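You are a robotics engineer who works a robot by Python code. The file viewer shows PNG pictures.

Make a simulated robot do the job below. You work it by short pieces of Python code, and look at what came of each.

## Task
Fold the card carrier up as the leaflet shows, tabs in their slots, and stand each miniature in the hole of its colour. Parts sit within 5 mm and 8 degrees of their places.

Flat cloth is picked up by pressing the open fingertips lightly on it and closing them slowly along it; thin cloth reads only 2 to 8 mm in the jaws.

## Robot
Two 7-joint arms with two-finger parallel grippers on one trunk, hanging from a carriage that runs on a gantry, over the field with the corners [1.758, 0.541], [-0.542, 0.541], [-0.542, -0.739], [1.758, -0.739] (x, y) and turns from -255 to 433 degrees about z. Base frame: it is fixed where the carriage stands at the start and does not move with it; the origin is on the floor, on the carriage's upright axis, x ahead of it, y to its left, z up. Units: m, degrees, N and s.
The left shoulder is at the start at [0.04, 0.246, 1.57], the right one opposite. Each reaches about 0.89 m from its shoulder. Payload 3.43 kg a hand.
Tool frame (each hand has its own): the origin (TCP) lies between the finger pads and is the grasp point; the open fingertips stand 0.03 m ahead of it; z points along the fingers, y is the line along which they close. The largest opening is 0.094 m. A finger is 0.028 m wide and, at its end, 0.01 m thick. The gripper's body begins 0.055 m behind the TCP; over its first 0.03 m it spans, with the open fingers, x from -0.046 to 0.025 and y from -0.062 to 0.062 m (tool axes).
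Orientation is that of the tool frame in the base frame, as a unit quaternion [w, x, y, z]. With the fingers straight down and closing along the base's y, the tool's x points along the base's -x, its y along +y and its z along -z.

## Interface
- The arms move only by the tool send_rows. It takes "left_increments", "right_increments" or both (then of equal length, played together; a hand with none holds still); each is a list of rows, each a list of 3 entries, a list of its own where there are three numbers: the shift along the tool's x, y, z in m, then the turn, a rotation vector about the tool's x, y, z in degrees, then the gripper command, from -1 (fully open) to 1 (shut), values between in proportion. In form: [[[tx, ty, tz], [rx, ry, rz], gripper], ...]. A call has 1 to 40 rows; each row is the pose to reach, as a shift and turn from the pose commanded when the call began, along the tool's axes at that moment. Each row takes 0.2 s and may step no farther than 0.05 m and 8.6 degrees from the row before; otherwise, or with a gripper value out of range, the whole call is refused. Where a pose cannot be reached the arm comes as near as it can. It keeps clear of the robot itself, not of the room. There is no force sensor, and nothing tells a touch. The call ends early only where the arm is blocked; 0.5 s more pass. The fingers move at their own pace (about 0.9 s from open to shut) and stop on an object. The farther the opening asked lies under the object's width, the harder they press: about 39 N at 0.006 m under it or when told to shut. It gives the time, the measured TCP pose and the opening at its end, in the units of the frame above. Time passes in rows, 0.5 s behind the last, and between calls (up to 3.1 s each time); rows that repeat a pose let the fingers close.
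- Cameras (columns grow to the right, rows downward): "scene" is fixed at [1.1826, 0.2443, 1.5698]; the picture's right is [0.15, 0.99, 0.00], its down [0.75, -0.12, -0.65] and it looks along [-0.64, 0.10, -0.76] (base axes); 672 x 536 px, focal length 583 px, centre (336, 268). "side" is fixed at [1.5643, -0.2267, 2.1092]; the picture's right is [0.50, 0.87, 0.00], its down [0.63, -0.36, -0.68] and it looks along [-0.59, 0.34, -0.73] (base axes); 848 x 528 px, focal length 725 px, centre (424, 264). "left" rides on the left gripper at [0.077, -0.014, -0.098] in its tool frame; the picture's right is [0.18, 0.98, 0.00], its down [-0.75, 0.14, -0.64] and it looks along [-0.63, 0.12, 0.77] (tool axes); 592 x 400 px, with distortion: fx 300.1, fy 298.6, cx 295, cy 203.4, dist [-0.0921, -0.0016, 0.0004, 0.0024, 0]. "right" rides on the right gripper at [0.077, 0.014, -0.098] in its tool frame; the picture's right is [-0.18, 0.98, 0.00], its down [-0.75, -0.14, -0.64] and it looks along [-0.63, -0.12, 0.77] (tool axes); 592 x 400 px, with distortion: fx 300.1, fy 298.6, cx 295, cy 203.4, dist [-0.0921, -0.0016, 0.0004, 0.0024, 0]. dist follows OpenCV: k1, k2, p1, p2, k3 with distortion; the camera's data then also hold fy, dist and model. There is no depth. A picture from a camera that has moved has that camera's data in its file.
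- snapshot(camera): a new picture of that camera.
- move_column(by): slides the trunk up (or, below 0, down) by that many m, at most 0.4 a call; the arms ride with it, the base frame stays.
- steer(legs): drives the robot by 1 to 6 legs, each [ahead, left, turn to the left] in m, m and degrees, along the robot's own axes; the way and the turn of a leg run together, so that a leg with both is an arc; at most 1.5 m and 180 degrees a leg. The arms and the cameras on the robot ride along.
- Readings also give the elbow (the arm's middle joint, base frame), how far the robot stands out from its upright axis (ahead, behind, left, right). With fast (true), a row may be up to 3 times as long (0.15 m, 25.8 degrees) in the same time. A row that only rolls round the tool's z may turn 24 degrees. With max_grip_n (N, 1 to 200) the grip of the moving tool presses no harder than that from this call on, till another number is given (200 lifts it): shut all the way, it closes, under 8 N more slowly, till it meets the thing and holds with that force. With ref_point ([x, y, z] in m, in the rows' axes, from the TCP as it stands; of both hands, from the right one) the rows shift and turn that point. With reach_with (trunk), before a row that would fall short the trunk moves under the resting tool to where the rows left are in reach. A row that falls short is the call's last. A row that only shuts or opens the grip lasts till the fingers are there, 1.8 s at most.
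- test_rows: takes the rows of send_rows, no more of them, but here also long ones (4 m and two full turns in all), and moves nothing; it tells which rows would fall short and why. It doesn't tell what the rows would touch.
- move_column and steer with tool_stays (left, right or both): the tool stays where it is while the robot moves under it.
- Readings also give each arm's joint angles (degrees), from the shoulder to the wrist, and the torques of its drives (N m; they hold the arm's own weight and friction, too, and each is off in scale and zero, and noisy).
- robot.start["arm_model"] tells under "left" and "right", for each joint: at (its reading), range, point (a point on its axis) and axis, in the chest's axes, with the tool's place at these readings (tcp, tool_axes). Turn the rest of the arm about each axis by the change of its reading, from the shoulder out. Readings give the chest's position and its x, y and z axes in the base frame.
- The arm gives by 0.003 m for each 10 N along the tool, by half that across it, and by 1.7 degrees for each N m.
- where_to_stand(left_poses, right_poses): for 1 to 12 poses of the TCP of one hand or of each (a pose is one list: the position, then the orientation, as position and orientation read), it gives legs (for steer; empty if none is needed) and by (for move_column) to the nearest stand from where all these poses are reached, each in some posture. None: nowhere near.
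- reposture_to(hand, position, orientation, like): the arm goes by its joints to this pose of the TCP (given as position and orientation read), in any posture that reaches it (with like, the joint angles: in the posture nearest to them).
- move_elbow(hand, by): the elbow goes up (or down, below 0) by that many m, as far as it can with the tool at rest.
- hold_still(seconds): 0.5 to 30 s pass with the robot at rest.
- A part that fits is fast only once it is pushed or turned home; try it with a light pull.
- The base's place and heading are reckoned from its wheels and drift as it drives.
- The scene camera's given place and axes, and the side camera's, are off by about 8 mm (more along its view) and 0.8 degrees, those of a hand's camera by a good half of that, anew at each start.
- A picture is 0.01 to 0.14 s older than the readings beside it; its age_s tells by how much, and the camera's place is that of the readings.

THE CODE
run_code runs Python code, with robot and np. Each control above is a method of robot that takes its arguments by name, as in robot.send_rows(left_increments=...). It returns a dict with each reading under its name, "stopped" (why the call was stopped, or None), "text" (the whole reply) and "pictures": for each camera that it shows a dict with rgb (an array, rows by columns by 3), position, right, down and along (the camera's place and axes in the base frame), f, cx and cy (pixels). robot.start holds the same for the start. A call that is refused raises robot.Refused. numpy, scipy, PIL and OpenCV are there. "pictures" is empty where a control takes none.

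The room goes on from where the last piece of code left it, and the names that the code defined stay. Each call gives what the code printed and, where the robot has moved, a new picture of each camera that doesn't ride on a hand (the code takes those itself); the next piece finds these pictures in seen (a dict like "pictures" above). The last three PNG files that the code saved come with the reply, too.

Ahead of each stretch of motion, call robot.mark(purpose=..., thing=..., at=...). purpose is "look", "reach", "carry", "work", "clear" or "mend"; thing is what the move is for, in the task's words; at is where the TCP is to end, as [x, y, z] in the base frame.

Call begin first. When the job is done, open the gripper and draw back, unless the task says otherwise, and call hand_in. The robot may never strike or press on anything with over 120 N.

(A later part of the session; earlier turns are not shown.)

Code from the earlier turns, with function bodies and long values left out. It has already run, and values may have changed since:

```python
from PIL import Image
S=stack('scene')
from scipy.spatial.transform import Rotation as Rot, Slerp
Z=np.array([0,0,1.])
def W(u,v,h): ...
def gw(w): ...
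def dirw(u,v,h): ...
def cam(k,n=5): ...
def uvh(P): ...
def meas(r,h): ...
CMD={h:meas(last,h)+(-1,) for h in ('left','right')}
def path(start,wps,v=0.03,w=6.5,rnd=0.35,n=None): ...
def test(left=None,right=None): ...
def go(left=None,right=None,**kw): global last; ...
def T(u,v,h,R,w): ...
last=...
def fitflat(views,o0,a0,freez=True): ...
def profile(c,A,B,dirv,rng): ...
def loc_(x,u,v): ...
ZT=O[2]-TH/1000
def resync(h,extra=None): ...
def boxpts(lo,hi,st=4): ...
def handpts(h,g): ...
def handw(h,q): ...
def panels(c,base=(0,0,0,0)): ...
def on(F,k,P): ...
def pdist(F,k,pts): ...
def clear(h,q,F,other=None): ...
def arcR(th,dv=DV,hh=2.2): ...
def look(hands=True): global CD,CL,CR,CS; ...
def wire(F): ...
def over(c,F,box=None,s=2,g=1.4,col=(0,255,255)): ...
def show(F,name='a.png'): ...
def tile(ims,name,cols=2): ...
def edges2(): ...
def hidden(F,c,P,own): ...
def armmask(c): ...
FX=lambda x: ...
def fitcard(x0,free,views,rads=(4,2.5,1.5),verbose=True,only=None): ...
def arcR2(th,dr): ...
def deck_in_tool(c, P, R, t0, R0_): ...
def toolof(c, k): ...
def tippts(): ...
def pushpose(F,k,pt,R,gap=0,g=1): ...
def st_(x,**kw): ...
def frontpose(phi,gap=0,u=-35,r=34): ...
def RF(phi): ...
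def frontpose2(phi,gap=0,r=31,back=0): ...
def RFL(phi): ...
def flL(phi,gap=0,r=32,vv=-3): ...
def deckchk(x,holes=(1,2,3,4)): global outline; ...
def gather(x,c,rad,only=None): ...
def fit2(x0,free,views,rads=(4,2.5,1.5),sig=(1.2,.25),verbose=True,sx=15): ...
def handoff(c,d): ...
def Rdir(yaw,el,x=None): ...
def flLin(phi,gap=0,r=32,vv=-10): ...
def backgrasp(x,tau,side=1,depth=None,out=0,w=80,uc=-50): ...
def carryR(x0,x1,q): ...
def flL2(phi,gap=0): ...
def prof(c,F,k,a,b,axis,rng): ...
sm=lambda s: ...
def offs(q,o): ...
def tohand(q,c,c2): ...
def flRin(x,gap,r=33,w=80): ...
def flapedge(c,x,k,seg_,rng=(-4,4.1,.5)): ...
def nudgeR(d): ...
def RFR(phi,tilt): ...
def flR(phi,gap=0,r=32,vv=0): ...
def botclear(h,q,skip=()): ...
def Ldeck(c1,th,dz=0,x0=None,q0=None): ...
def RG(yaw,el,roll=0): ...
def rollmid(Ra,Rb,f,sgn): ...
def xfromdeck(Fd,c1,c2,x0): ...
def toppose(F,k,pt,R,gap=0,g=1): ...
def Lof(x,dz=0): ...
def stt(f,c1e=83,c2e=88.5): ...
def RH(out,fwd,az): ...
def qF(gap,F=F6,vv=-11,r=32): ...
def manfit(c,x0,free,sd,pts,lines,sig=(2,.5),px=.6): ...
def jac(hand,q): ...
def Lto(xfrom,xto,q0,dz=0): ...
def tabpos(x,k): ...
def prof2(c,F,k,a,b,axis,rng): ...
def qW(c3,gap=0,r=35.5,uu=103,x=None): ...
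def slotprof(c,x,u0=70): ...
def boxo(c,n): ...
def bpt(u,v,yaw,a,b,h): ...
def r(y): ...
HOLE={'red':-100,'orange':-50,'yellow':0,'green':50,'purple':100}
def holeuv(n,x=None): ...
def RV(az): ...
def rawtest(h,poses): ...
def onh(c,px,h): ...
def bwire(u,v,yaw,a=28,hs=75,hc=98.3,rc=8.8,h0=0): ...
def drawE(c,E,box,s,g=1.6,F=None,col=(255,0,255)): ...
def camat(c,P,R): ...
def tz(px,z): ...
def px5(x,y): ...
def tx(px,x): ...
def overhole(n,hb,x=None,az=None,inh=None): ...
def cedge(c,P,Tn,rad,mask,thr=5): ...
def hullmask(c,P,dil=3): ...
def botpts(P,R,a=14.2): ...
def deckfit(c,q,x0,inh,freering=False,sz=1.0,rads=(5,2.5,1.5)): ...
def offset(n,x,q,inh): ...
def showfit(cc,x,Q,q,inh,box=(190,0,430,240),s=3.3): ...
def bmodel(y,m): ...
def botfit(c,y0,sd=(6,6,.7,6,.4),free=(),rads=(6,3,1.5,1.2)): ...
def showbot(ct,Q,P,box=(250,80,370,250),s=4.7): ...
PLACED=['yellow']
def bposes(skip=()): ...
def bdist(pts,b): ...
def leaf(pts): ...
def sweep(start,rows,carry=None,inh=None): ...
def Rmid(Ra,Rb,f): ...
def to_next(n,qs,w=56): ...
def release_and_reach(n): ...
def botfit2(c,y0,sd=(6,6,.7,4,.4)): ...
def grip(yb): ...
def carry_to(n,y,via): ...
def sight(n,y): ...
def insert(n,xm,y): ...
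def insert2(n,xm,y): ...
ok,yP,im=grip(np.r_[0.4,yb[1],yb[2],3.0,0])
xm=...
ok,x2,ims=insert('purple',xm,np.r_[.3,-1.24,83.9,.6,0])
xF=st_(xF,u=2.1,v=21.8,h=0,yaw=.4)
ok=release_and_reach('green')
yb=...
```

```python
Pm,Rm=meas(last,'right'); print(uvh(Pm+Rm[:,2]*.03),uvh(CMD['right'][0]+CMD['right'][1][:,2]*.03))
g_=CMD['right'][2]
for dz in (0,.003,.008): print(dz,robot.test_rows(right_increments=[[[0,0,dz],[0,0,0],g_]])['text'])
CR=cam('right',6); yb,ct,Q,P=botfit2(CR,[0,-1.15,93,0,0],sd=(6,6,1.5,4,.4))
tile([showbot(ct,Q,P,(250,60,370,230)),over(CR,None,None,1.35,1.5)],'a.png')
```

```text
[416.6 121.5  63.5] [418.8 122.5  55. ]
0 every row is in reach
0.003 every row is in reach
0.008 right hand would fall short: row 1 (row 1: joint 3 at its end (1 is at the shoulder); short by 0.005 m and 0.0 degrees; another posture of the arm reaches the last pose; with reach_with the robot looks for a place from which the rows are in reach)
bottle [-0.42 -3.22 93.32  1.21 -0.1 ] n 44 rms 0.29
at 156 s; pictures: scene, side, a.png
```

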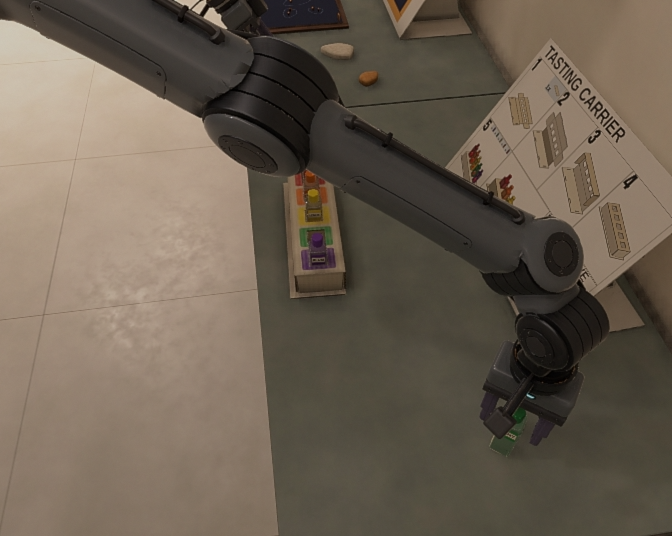

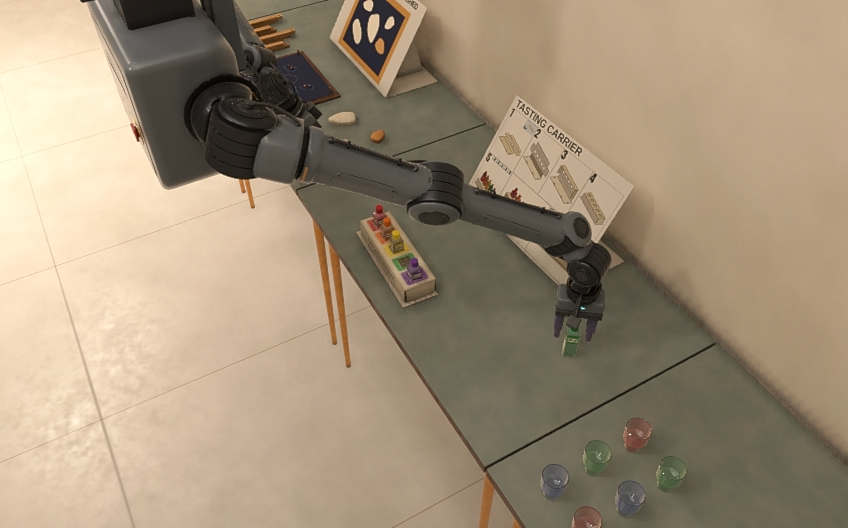

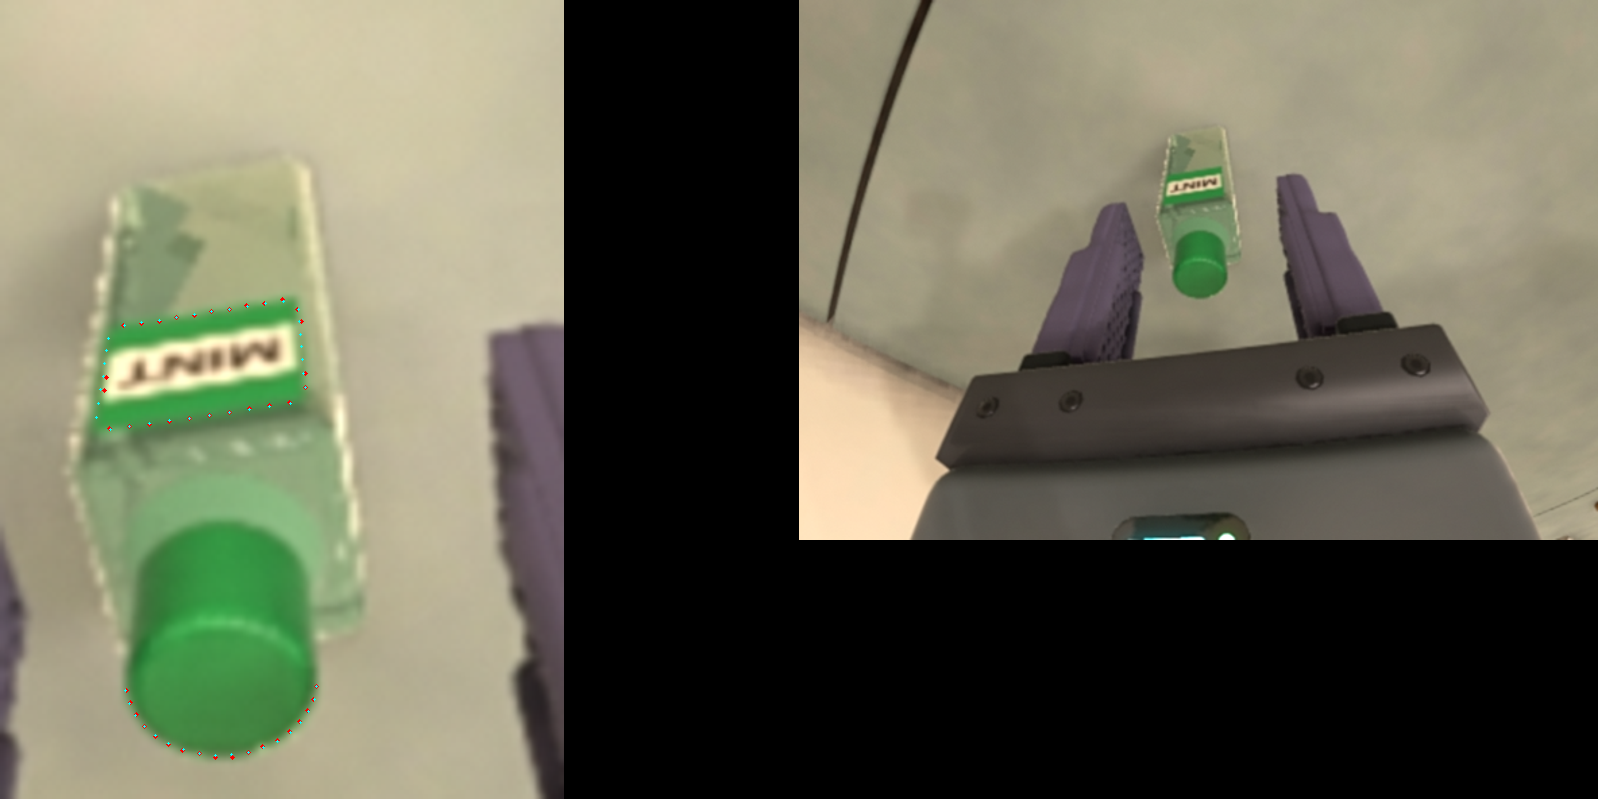

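```python
robot.mark(purpose='reach',thing='green miniature',at=[float(a) for a in CMD['right'][0]])
last=robot.move_column(by=-0.03,tool_stays='right'); print(last['stopped'],last['text'])
Pm,Rm=meas(last,'right'); print(uvh(Pm+Rm[:,2]*.03), np.degrees(Rot.from_matrix(CMD['right'][1].T@Rm).as_rotvec()))
CR=cam('right',6); yb,ct,Q,P=botfit2(CR,[0,-1.15,(Pm[2]-ZT)*1000,0,0],sd=(6,6,1.5,4,.4))
tile([showbot(ct,Q,P,(250,60,370,230)),over(CR,None,None,1.35,1.5)],'a.png')
```

```text
None t: 157.3
left_position: [0.1603, 0.2845, 0.9624]
left_orientation: [0.266, -0.673, 0.677, 0.131]
left_width: 0.0779
left_joint angles: [78.9, 65.4, -133.8, 134.8, -2.3, -51.6, 112.1]
left_joint torques: [10.43, 1.57, 6.55, 4.2, 1.09, -0.03, 0.1]
left_elbow: [-0.1683, 0.1365, 1.3278]
right_position: [0.8875, 0.5268, 0.8924]
right_orientation: [-0.002, 0.943, -0.333, 0.0]
right_width: 0.0551
right_joint angles: [75.1, 28.6, -137.4, 25.2, -45.9, 38.4, 57.3]
right_joint torques: [23.35, 2.3, 2.1, -6.12, 0.1, 0.22, 0.01]
right_elbow: [0.7677, 0.2705, 1.279]
trunk travel left (down, up): [-0.533, 0.248]
robot x, y, heading: [0.3762, -0.0589, 89.8]
stands out: [0.64, 0.094, 0.623, 0.586]
chest position: [0.3749, -0.0581, 1.38]
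chest axes: [[0.0038, 1.0, 0.0], [-1.0, 0.0038, 0.0], [0.0, 0.0, 1.0]]
[416.3 121.8  63.7] [ 0.22 -0.08 -0.01]
bottle [-0.39 -3.81 92.63 -0.69  0.04] n 44 rms 0.33
at 157 s; pictures: scene, side, a.png
```

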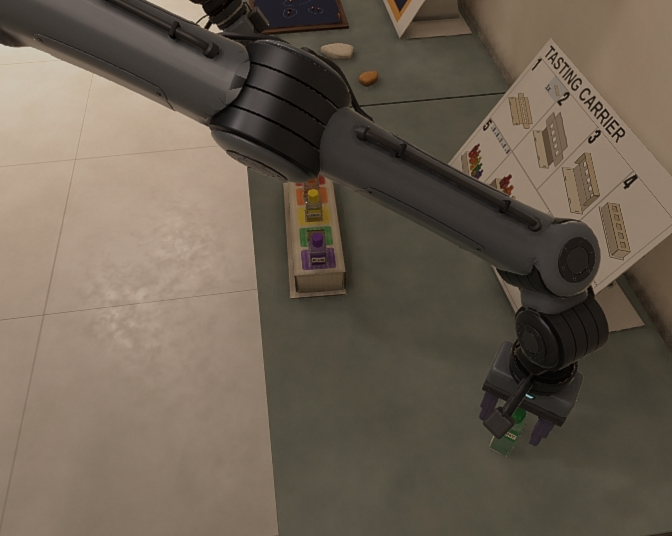

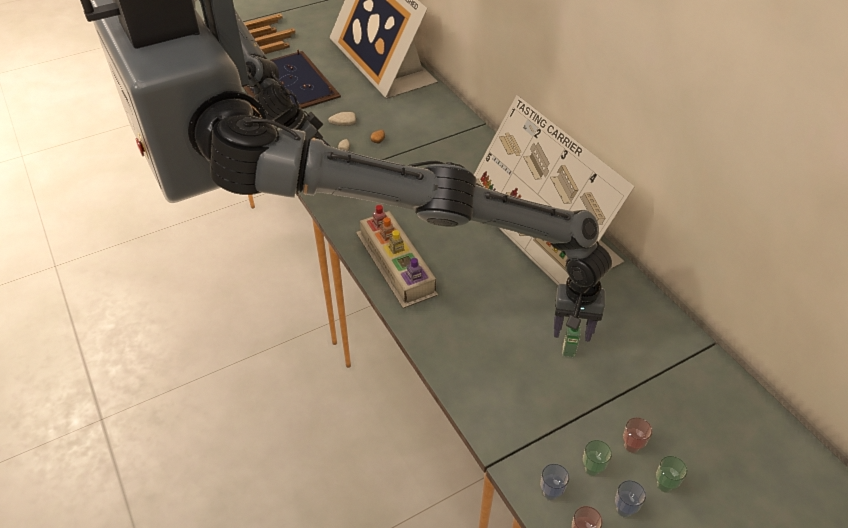

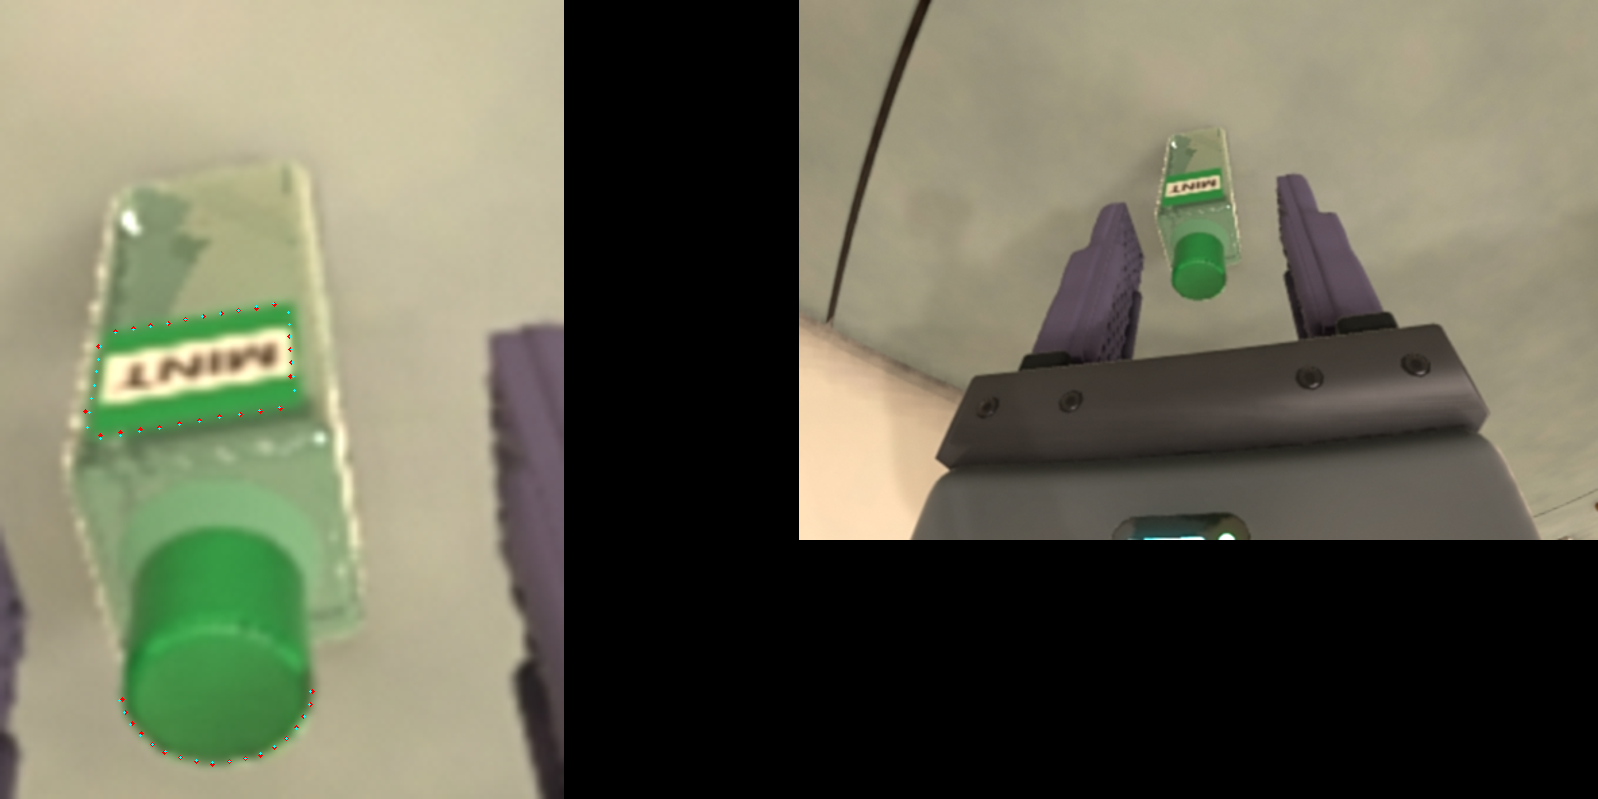

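```python
CMD['left']=(CMD['left'][0]-Z*.03,)+tuple(CMD['left'][1:])
R_=CMD['right'][1]; CMD['right']=(Pm+dirw(1.2,.8,-.3)/1000,R_,CMD['right'][2])
q=CMD['right']; P_=q[0]+R_@np.array([-.6,-2.5,8.3])/1000; R2=R_@Rot.from_euler('z',.6,degrees=True).as_matrix()
rows=[((q[0]+P_)/2,R2,gw(50)),(P_,R2,gw(42)),(P_,R2,1)]
t=test(None,rows); print(t)
if 'every row' in t:
    ok=go(None,rows,max_grip_n=22)
    c=cam('right',6); yG,ct,Q,Pp=botfit2(c,[.3,-1.15,84.4,0,0]); tile([showbot(ct,Q,Pp)],'b.png',1)
    if ok and 0.026<last['right_width']<0.029 and abs(yG[1]+1.15)<1:
        ok=carry_to('green',yG,[(60,-50)])
        if ok: xm,yG2,ims=sight('green',yG); tile(ims,'a.png')
```

```text
every row is in reach
left tip [-290.2 -149.   138.7] err [-0.2  1.  -1.3] [-0.  -0.1 -0. ] w 0.0779 q [78.9, 65.4, -133.8, 134.7, -2.3, -51.5, 112.1] tq [10.97, 1.98, 6.68, 4.45, 1.03, -0.02, 0.13]
right tip [419.6 123.   54.2] err [ 1.1 -2.  -0.9] [ 0.2 -0.1  0.1] w 0.0273 q [72.5, 26.3, -140.4, 20.3, -43.1, 42.4, 60.0] tq [24.28, 2.85, 1.1, -6.32, 0.18, 0.25, 0.0]
bottle [-0.04 -1.12 84.02  0.56  0.06] n 46 rms 0.34
15 {'yellow': 22.0, 'purple': 15.6, 'carrier': 8.2} every row is in reach
left tip [-290.2 -149.1  138.6] err [-0.2  0.9 -1.4] [-0.1 -0.1  0. ] w 0.0779 q [78.7, 65.3, -133.8, 134.6, -2.1, -51.5, 112.0] tq [11.32, 2.15, 6.63, 4.42, 1.03, -0.05, 0.1]
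right tip [  50.1 -106.7  110. ] err [-2.  -2.4  0. ] [ 0.1  0.  -0.1] w 0.0273 q [82.7, 29.2, -114.7, 108.8, -64.9, -15.0, 80.7] tq [19.19, 0.09, 10.02, 1.81, 0.01, 0.25, -0.06]
bottle [-0.06 -1.24 83.97  0.36 -0.06] n 42 rms 0.34
deck [ 2.45 23.46  0.08  0.4 ]  n 43 rms 0.12
hole - foot (u,v) 0.30 1.60  foot over deck 8.1  yaw 0.00
at 163 s; pictures: scene, side, b.png, a.png
```

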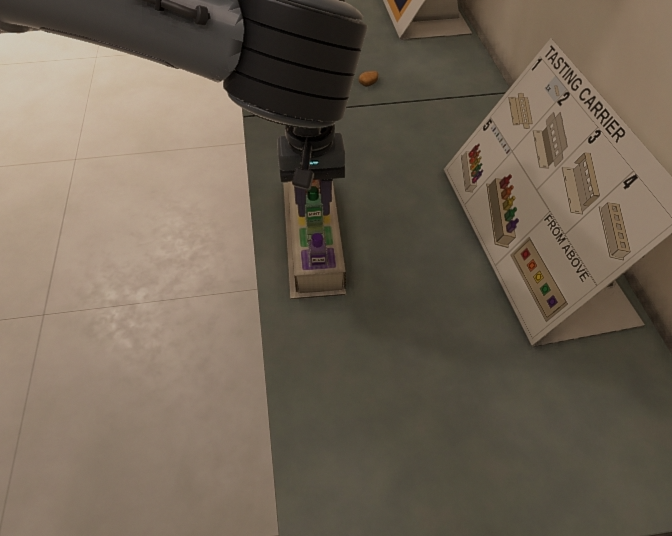

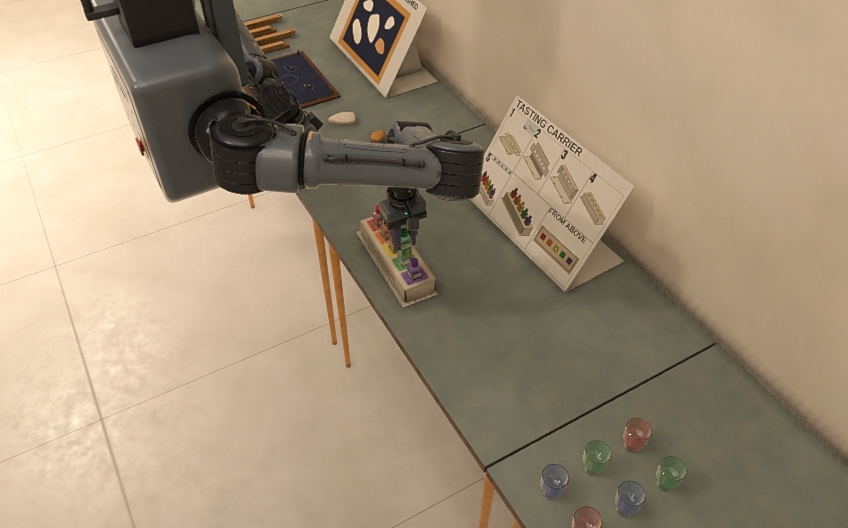

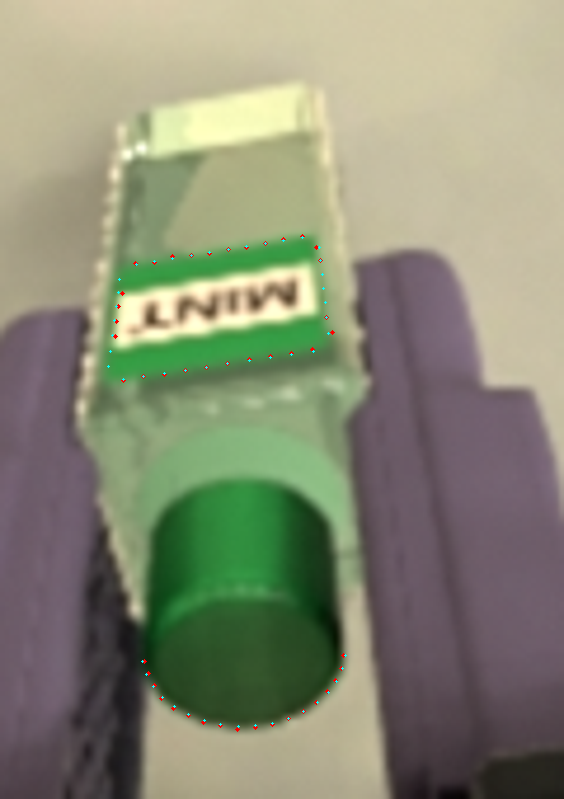

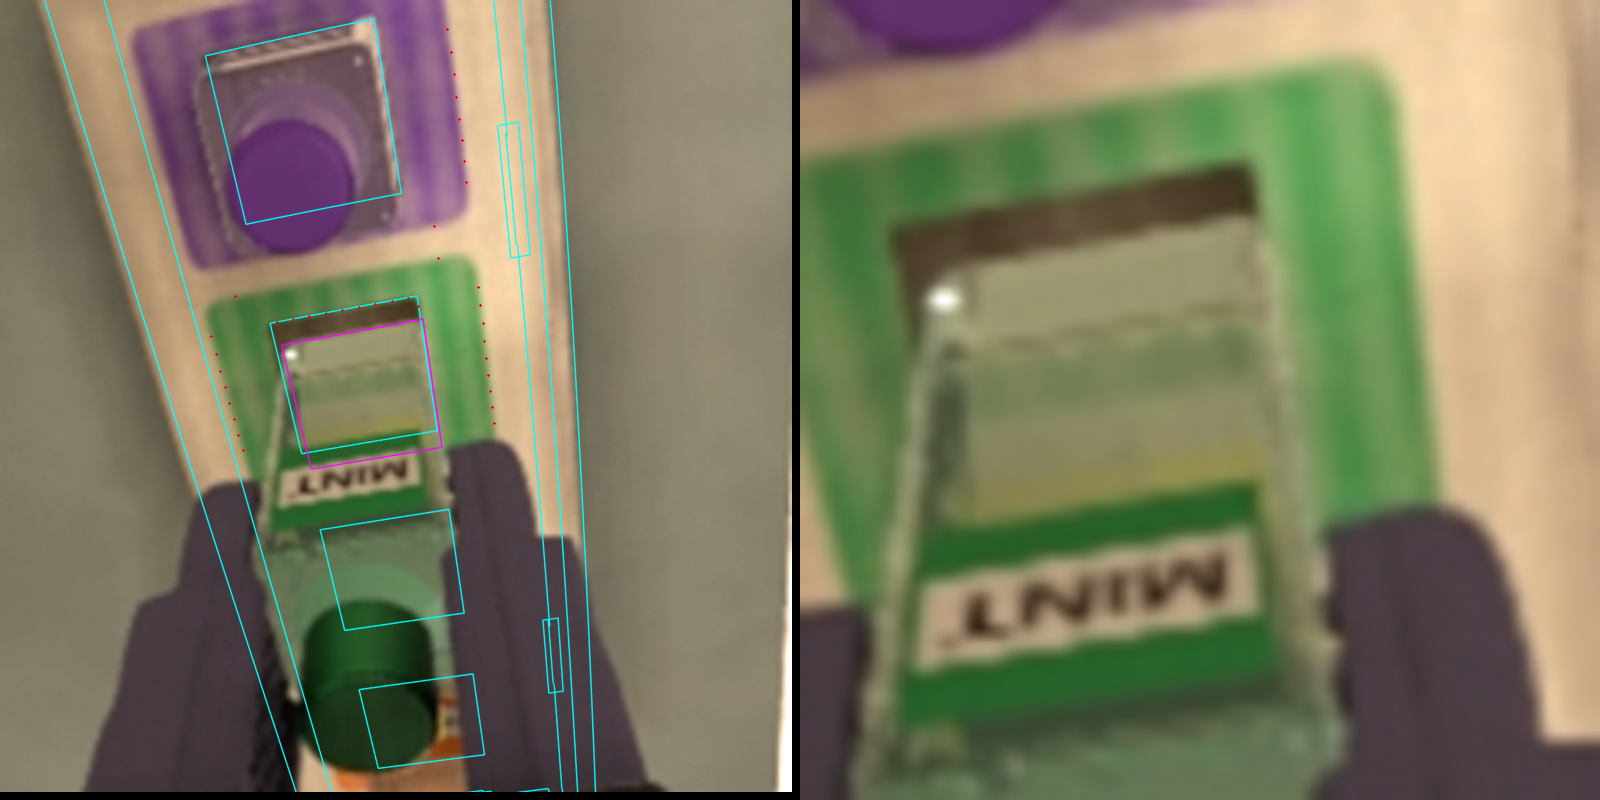

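```python
n='green'; y=np.r_[0,-1.2,84.0,.4,0]; inh=y[:3]
def at(hb,x,dv=0): hu,hv,hh=holeuv(n,x); R=RV(90+.4); return (W(hu,hv+dv,hb+x[7])-R@inh/1000,R,1)
go(None,[at(53.5,xm,-.3),at(51.5,xm,-.3)])
c=cam('right',6); q=CMD['right']; x1,cc,Q,_=deckfit(c,q,xm,inh,False,1); d=offset(n,x1,q,inh)
if np.hypot(*d[:2])<1.2:
    ok=go(None,[at(h,x1,dv) for h,dv in ((48.5,-.1),(42,-.2),(29,-.4),(15,-.6),(6.5,-.7),(3.4,-.7))])
    c=cam('right',5); q=CMD['right']
    y2,ct,Q,Pp=botfit(c,y,(2,2,2,2,.6),rads=(2,1.5,1.2))
    x2,cc,Q,_=deckfit(c,q,x1,y2[:3],False,3); offset(n,x2,q,inh)
    tile([showfit(cc,x2,Q,q,inh),over(cc,None,(260,70,360,170),8,1.5)],'a.png')
else: tile([showfit(cc,x1,Q,q,inh)],'a.png',1)
```

```text
left tip [-290.3 -149.   138.6] err [-0.3  1.  -1.4] [-0.  -0.1 -0. ] w 0.0779 q [78.7, 65.3, -133.8, 134.6, -2.1, -51.5, 112.0] tq [10.93, 1.99, 6.64, 4.37, 0.99, -0.03, 0.15]
right tip [  50.9 -105.1  106. ] err [-1.5 -2.1  0.4] [ 0.   0.  -0.1] w 0.0273 q [82.2, 29.1, -114.8, 108.0, -64.4, -15.1, 80.0] tq [19.18, -0.32, 9.77, 1.99, -0.01, 0.06, 0.01]
deck [ 2.   23.08  0.18  0.45]  n 35 rms 0.10
hole - foot (u,v) -0.40 0.00  foot over deck 3.6  yaw 0.05
left tip [-290.  -148.9  138.7] err [ 0.   1.2 -1.3] [-0.  -0.1 -0. ] w 0.0779 q [78.7, 65.3, -133.8, 134.6, -2.0, -51.5, 111.9] tq [10.45, 1.65, 6.56, 4.13, 1.08, 0.01, 0.09]
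right tip [  52.3 -105.7   57. ] err [ 0.3 -2.  -0.6] [-0.1 -0.   0.1] w 0.0273 q [77.7, 27.0, -117.8, 101.6, -59.1, -17.0, 75.6] tq [18.2, 0.12, 9.46, 0.96, -0.14, -0.31, -0.1]
bottle [ 0.11 -0.89 83.19 -0.32 -0.32] n 40 rms 0.39
deck [ 1.71 23.04 -0.15  0.37]  n 14 rms 0.10
hole - foot (u,v) -0.30 0.60  foot over deck -44.0  yaw -0.03
at 165 s; pictures: scene, side, a.png
```

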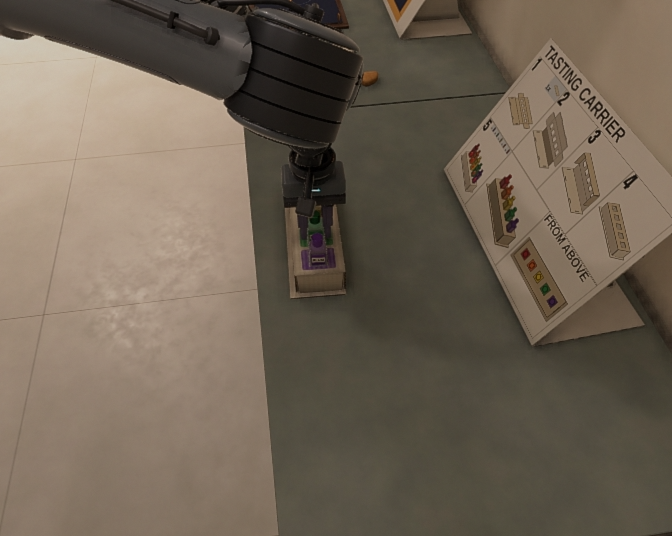

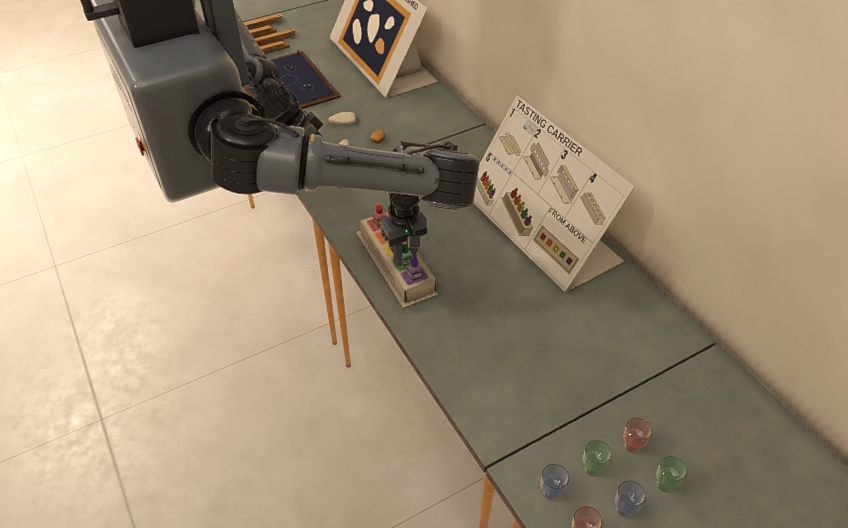

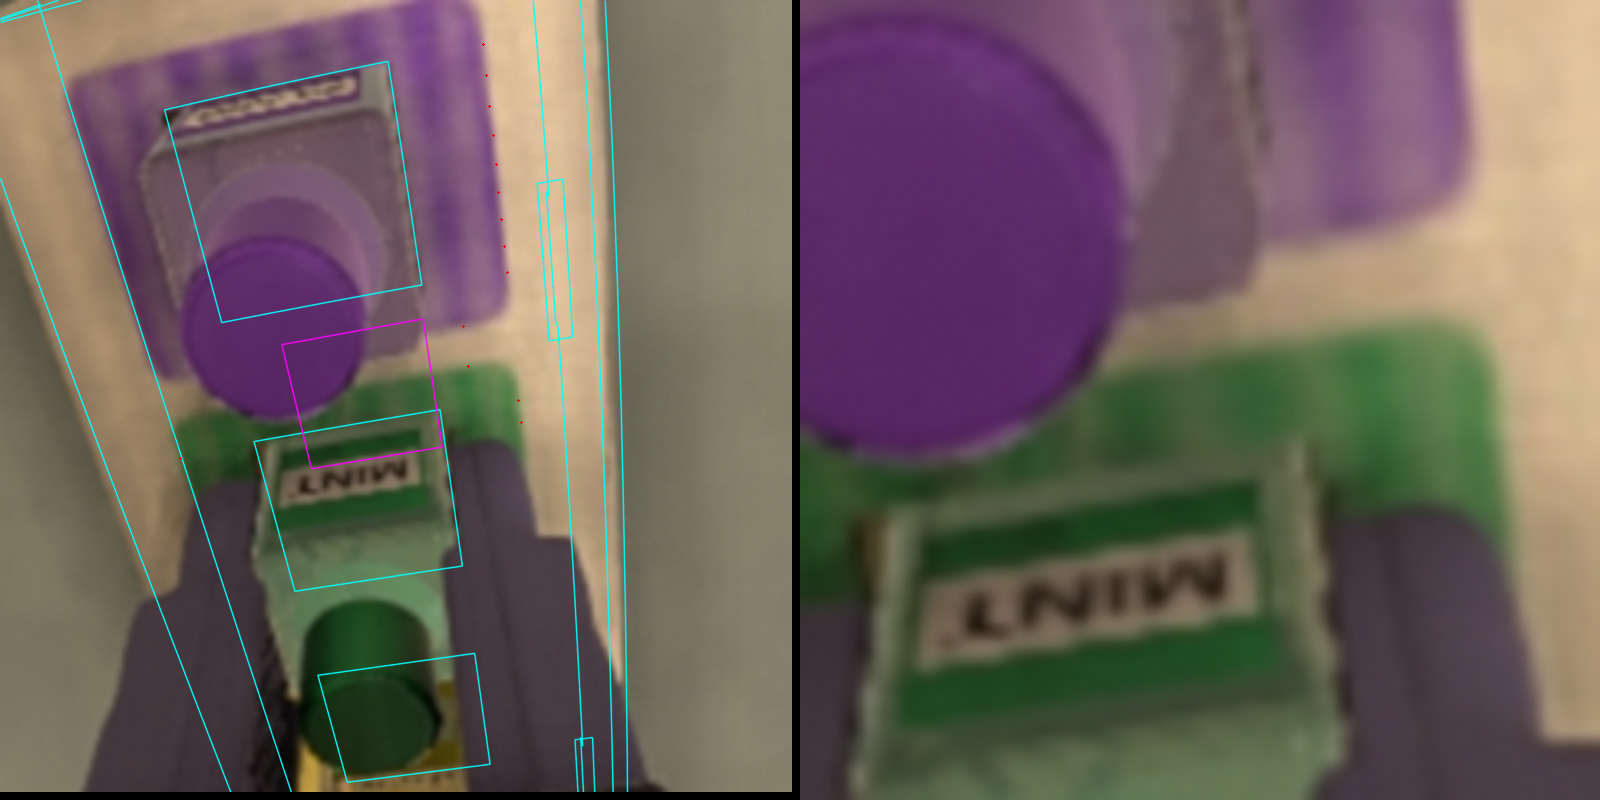

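```python
PLACED.append('green')
qs=CMD['right']; opn=(qs[0],qs[1],gw(54))
RE=RH(12,22,50)
end=T(190,-215,165,RE,80)
wp=[(qs[0]+Z*.046,qs[1],gw(58)),T(70,-115,135,Rmid(qs[1],RE,.12),64),end]
pR=path(opn,wp,v=.037,w=7,rnd=.22)
s=sweep(opn,pR); t=test(None,[opn]+pR); print(len(pR),s,t)
if min(s.values())>6 and 'every row' in t:
    robot.mark(purpose='clear',thing='green miniature and card carrier',at=[float(a) for a in end[0]])
    ok=go(None,[opn]+pR)
    CS=cam('scene',6); CD=cam('side',6); CL=cam('left'); CR=cam('right')
    tile([over(CR,None,None,1.35,1.5),over(CL,None,None,1.35,1.3),over(CS,None,(255,135,380,310),5,1.6),over(CD,None,(340,190,455,315),6.5,1.3)],'a.png')
```

```text
10 {'yellow': 24.5, 'green': 12.5, 'purple': 24.7, 'carrier': 13.7} right hand would fall short: row 10, 11 (row 10: joint 4 at its end (1 is at the shoulder); short by 0.016 m and 4.0 degrees; the last pose is in reach with the trunk moved by 0.05 m; with reach_with the robot looks for a place from which the rows are in reach)
at 165 s; pictures: scene, side
```

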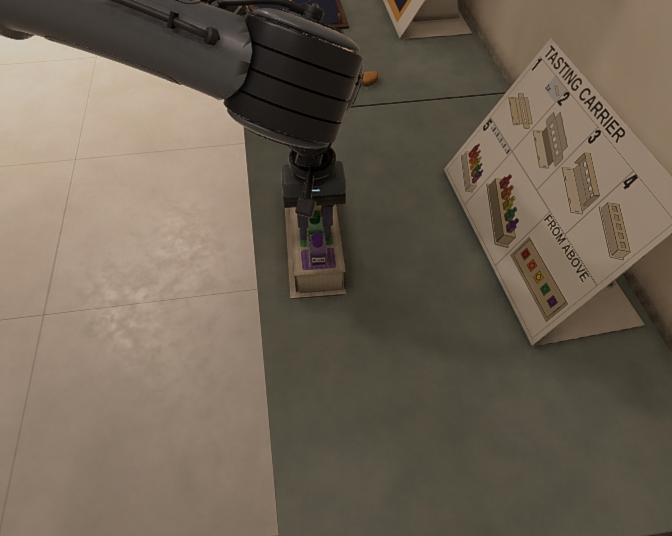

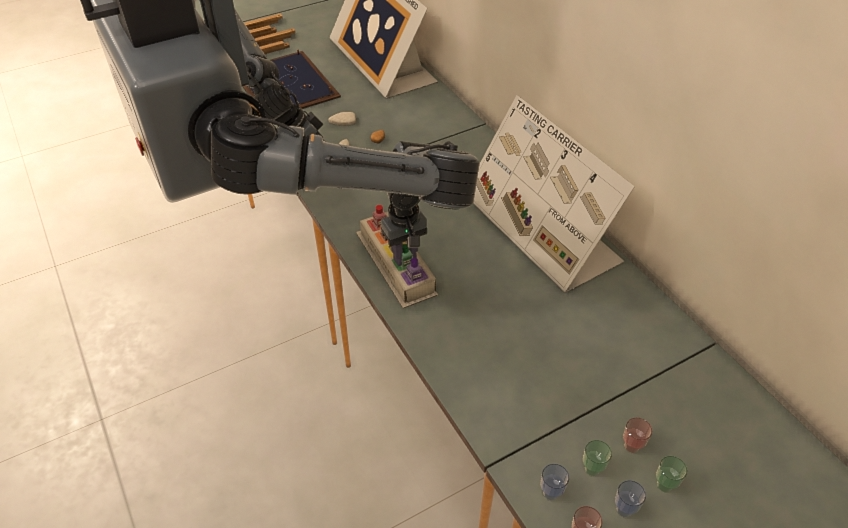

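```python
RE=RH(14,10,55)
end=T(235,-205,140,RE,80)
wp=[(qs[0]+Z*.046,qs[1],gw(58)),T(70,-113,130,Rmid(qs[1],RE,.12),64),end]
pR=path(opn,wp,v=.037,w=7,rnd=.22)
s=sweep(opn,pR); t=test(None,[opn]+pR); print(len(pR),s,t)
if min(s.values())>6 and 'every row' in t:
    robot.mark(purpose='clear',thing='green miniature and card carrier',at=[float(a) for a in end[0]])
    ok=go(None,[opn]+pR)
    CS=cam('scene',6); CD=cam('side',6); CL=cam('left'); CR=cam('right')
    tile([over(CR,None,None,1.35,1.5),over(CL,None,None,1.35,1.3),over(CS,None,(255,135,380,310),5,1.6),over(CD,None,(340,190,455,315),6.5,1.3)],'a.png')
```

```text
9 {'yellow': 24.5, 'green': 12.5, 'purple': 24.3, 'carrier': 14.0} every row is in reach
left tip [-290.4 -148.8  138.7] err [-0.4  1.2 -1.3] [-0.  -0.1 -0. ] w 0.0779 q [78.5, 65.2, -133.9, 134.4, -1.7, -51.5, 111.7] tq [10.64, 1.65, 6.79, 4.43, 1.02, -0.11, 0.12]
right tip [ 233.8 -207.   139. ] err [-1.2 -2.  -1.1] [0.2 0.  0.1] w 0.0791 q [76.6, 88.9, -118.3, 135.3, -40.0, -23.4, 68.5] tq [7.02, 2.38, 7.01, 3.39, 0.68, 0.26, -0.03]
at 168 s; pictures: scene, side, a.png
```

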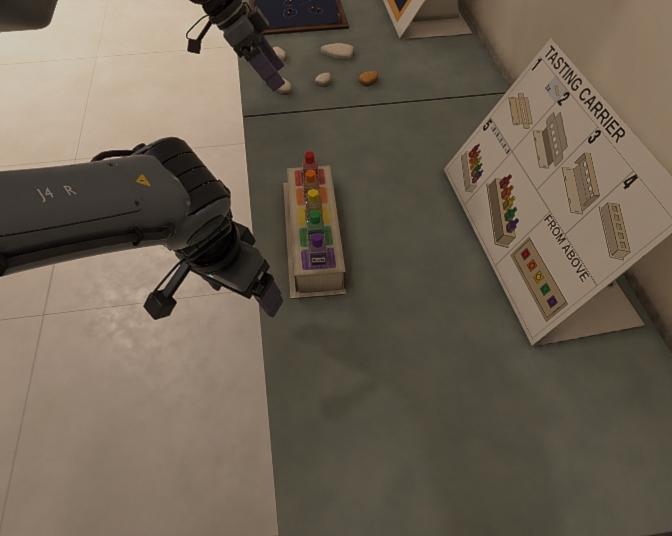

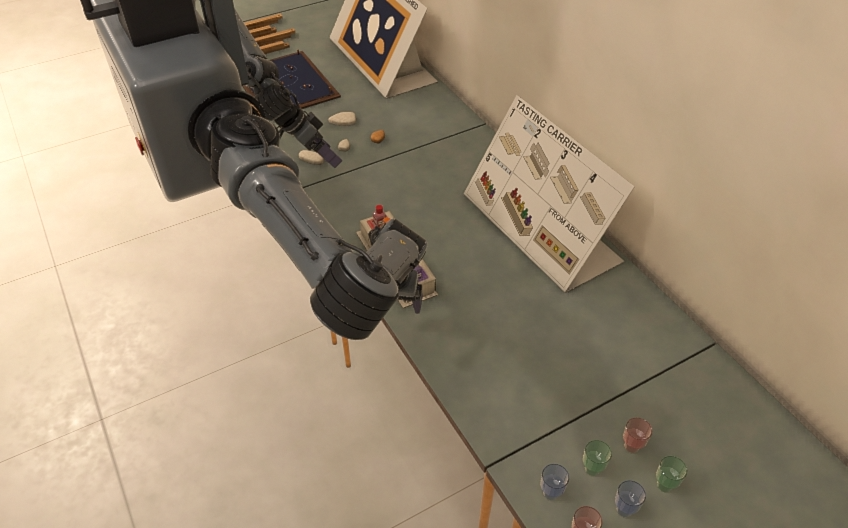

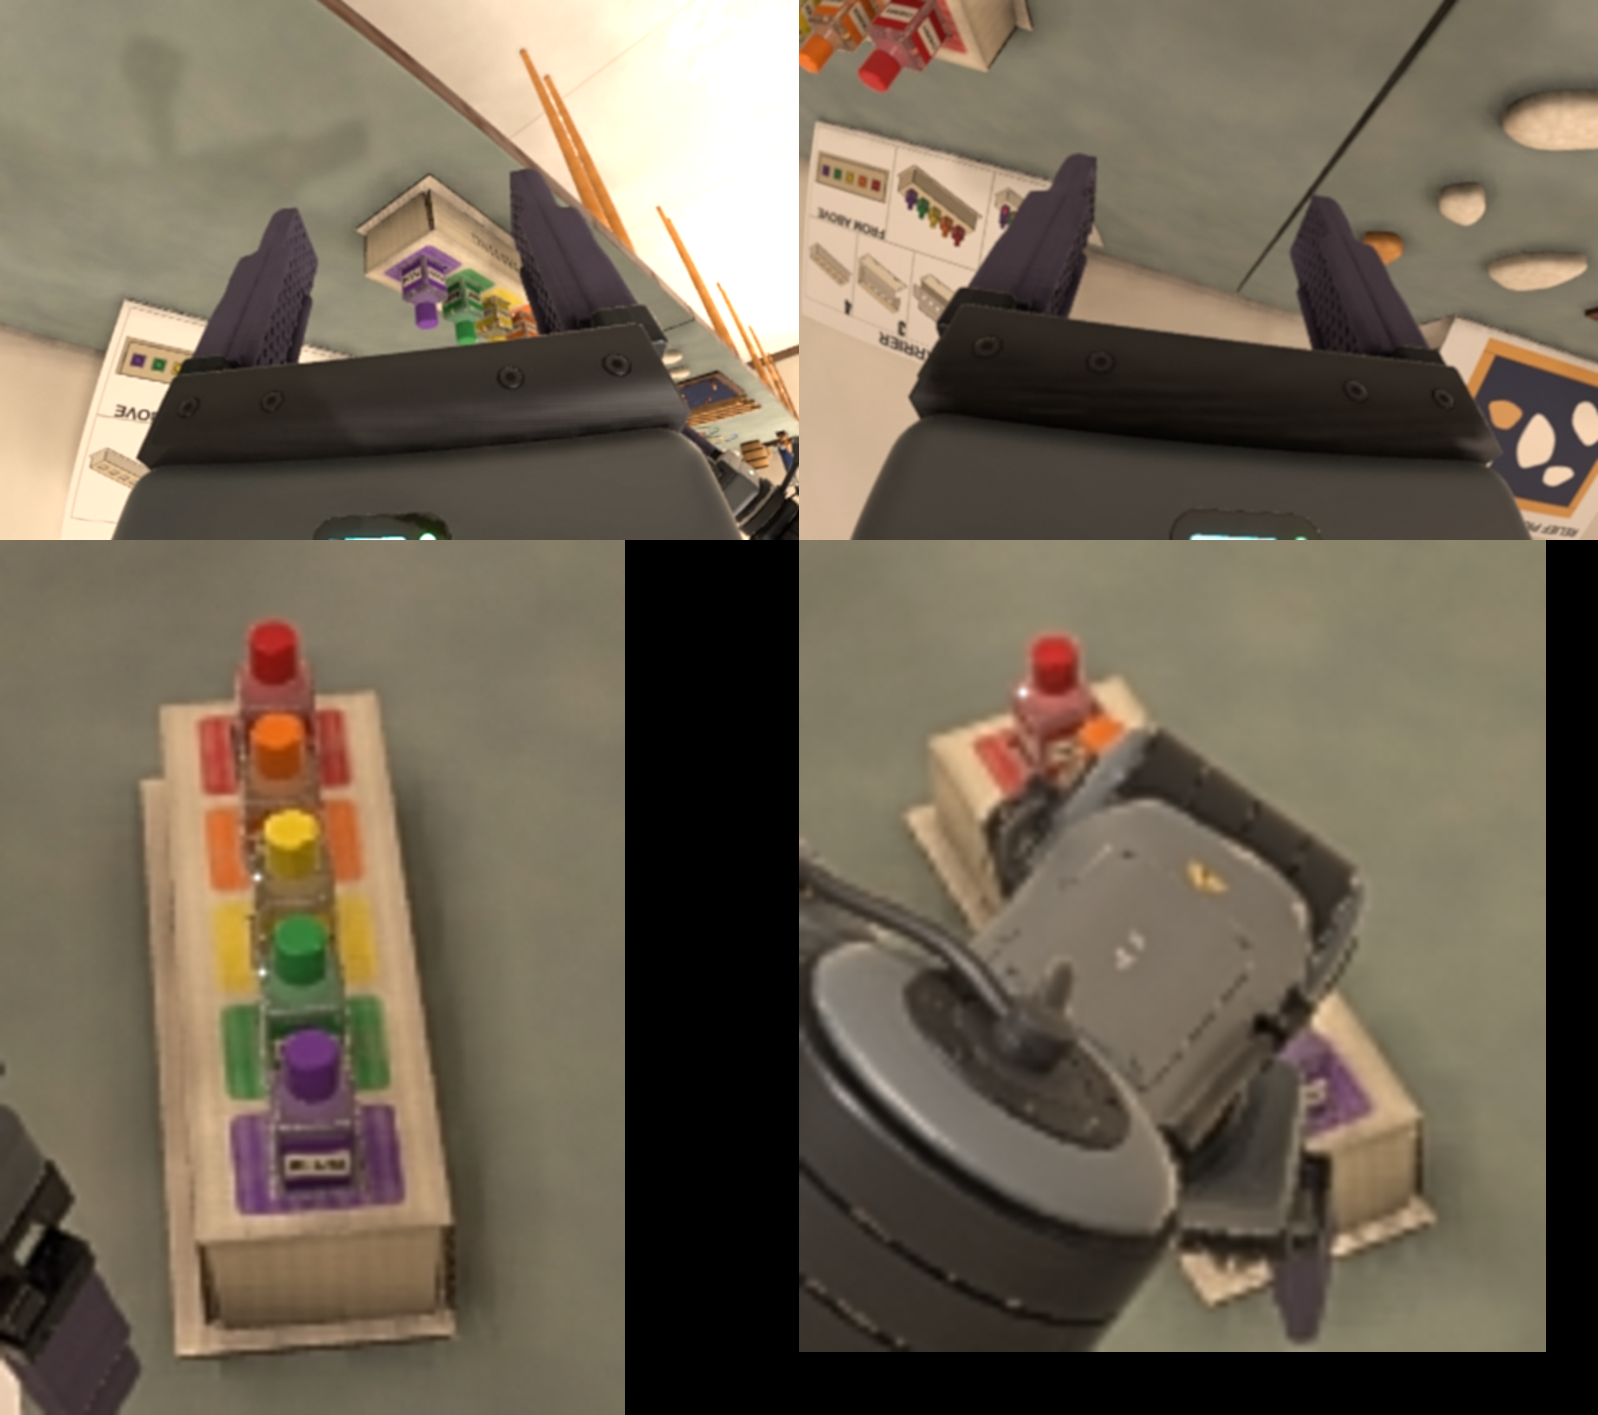

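```python
xe,vs,corr=fit2(st_(xF,h=0),'c1 c2 c3 fr u v yaw',[CS,CR],rads=(2.5,1.5),sig=(2.5,.5),sx=2)
Fe=FX(xe); print(tabpos(xe,'front'),tabpos(xe,'fr'))
capspx={'red':(274,638),'orange':(278,731),'yellow':(292,828),'green':(300,934),'purple':(313,1050)}
for n,p in capspx.items():
    P=onh(CS,(255+p[0]/5,135+(p[1]-540)/5),98.3+2.5+.8); print(n,(uvh(P)-holeuv(n,xe))[:2])
xl,vl,_=fit2(st_(xe,fl=90),'u v',[CS,CL],rads=(4,2.5,1.5),sig=(3,.6),sx=.5,verbose=False)
E=sum([bwire(*holeuv(n,xe)[:2],xe[8],h0=2.8,hc=97.5)[12:] for n in HOLE],[])
S0=S if isinstance(S,dict) else None
df=np.abs(np.asarray(S0['rgb'],float)-CS['rgb']).max(2)
tile([drawE(CS,E,(270,140,365,305),4.6,1.6,Fe),over(vl[1],FX(xl),(90,0,190,70),8,1.5),over(CR,None,(255,120,400,265),5,1.5),over(CL,None,(90,0,190,70),8,1.5)],'a.png')
Image.fromarray(np.uint8(np.clip(df*4,0,255))).save('b.png')
```

```text
{'c1': (91.4, 0.3), 'c2': (88.2, 0.5), 'c3': (89.9, 0.6), 'fr': (87.9, 0.5), 'u': (2.7, 0.2), 'v': (21.9, 0.2), 'yaw': (0.4, 0.1)} cost/pt 0.24 cam [ 0.6 -0.9 -2.   0.1 -0.2 -0. ]
[[ -70.  -166.8   -1.2]
 [  70.  -166.8   -1.2]] [[ 131.7 -114.2   -1.6]
 [ 131.7 -139.2   -1.4]]
red [0.9 1.6]
orange [ 0.8 -0.6]
yellow [0.  0.6]
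green [ 0.1 -0.7]
purple [ 1.5 -0.5]
at 168 s; pictures: a.png, b.png
```

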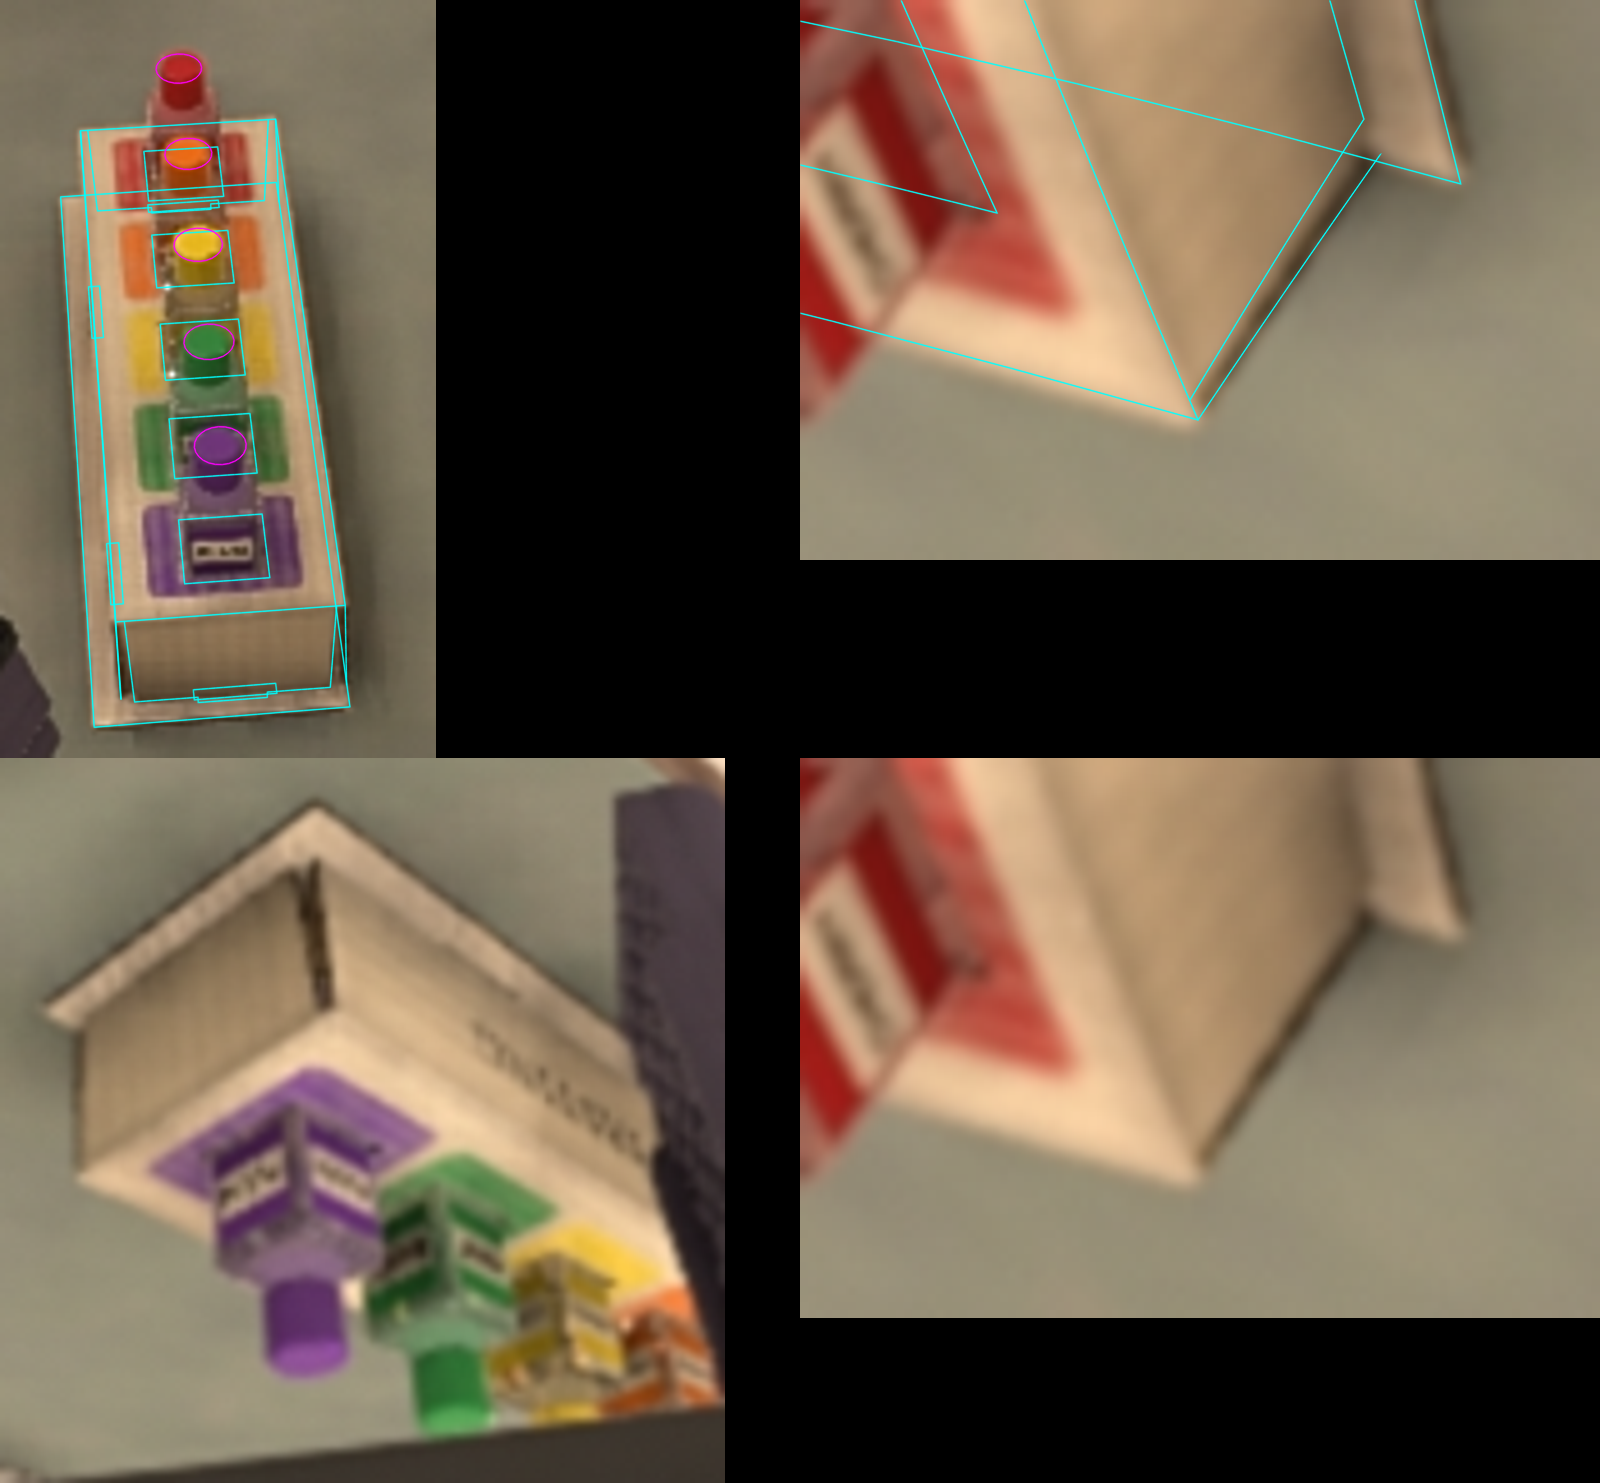

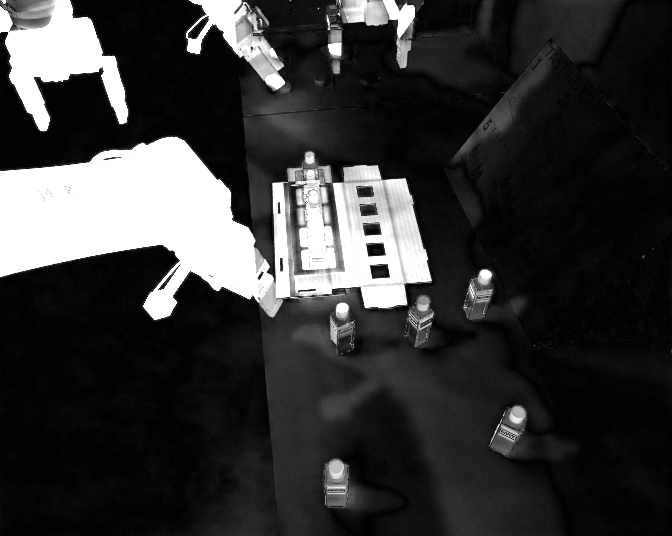

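Request:
hand_in()

```text
Handed in.
```

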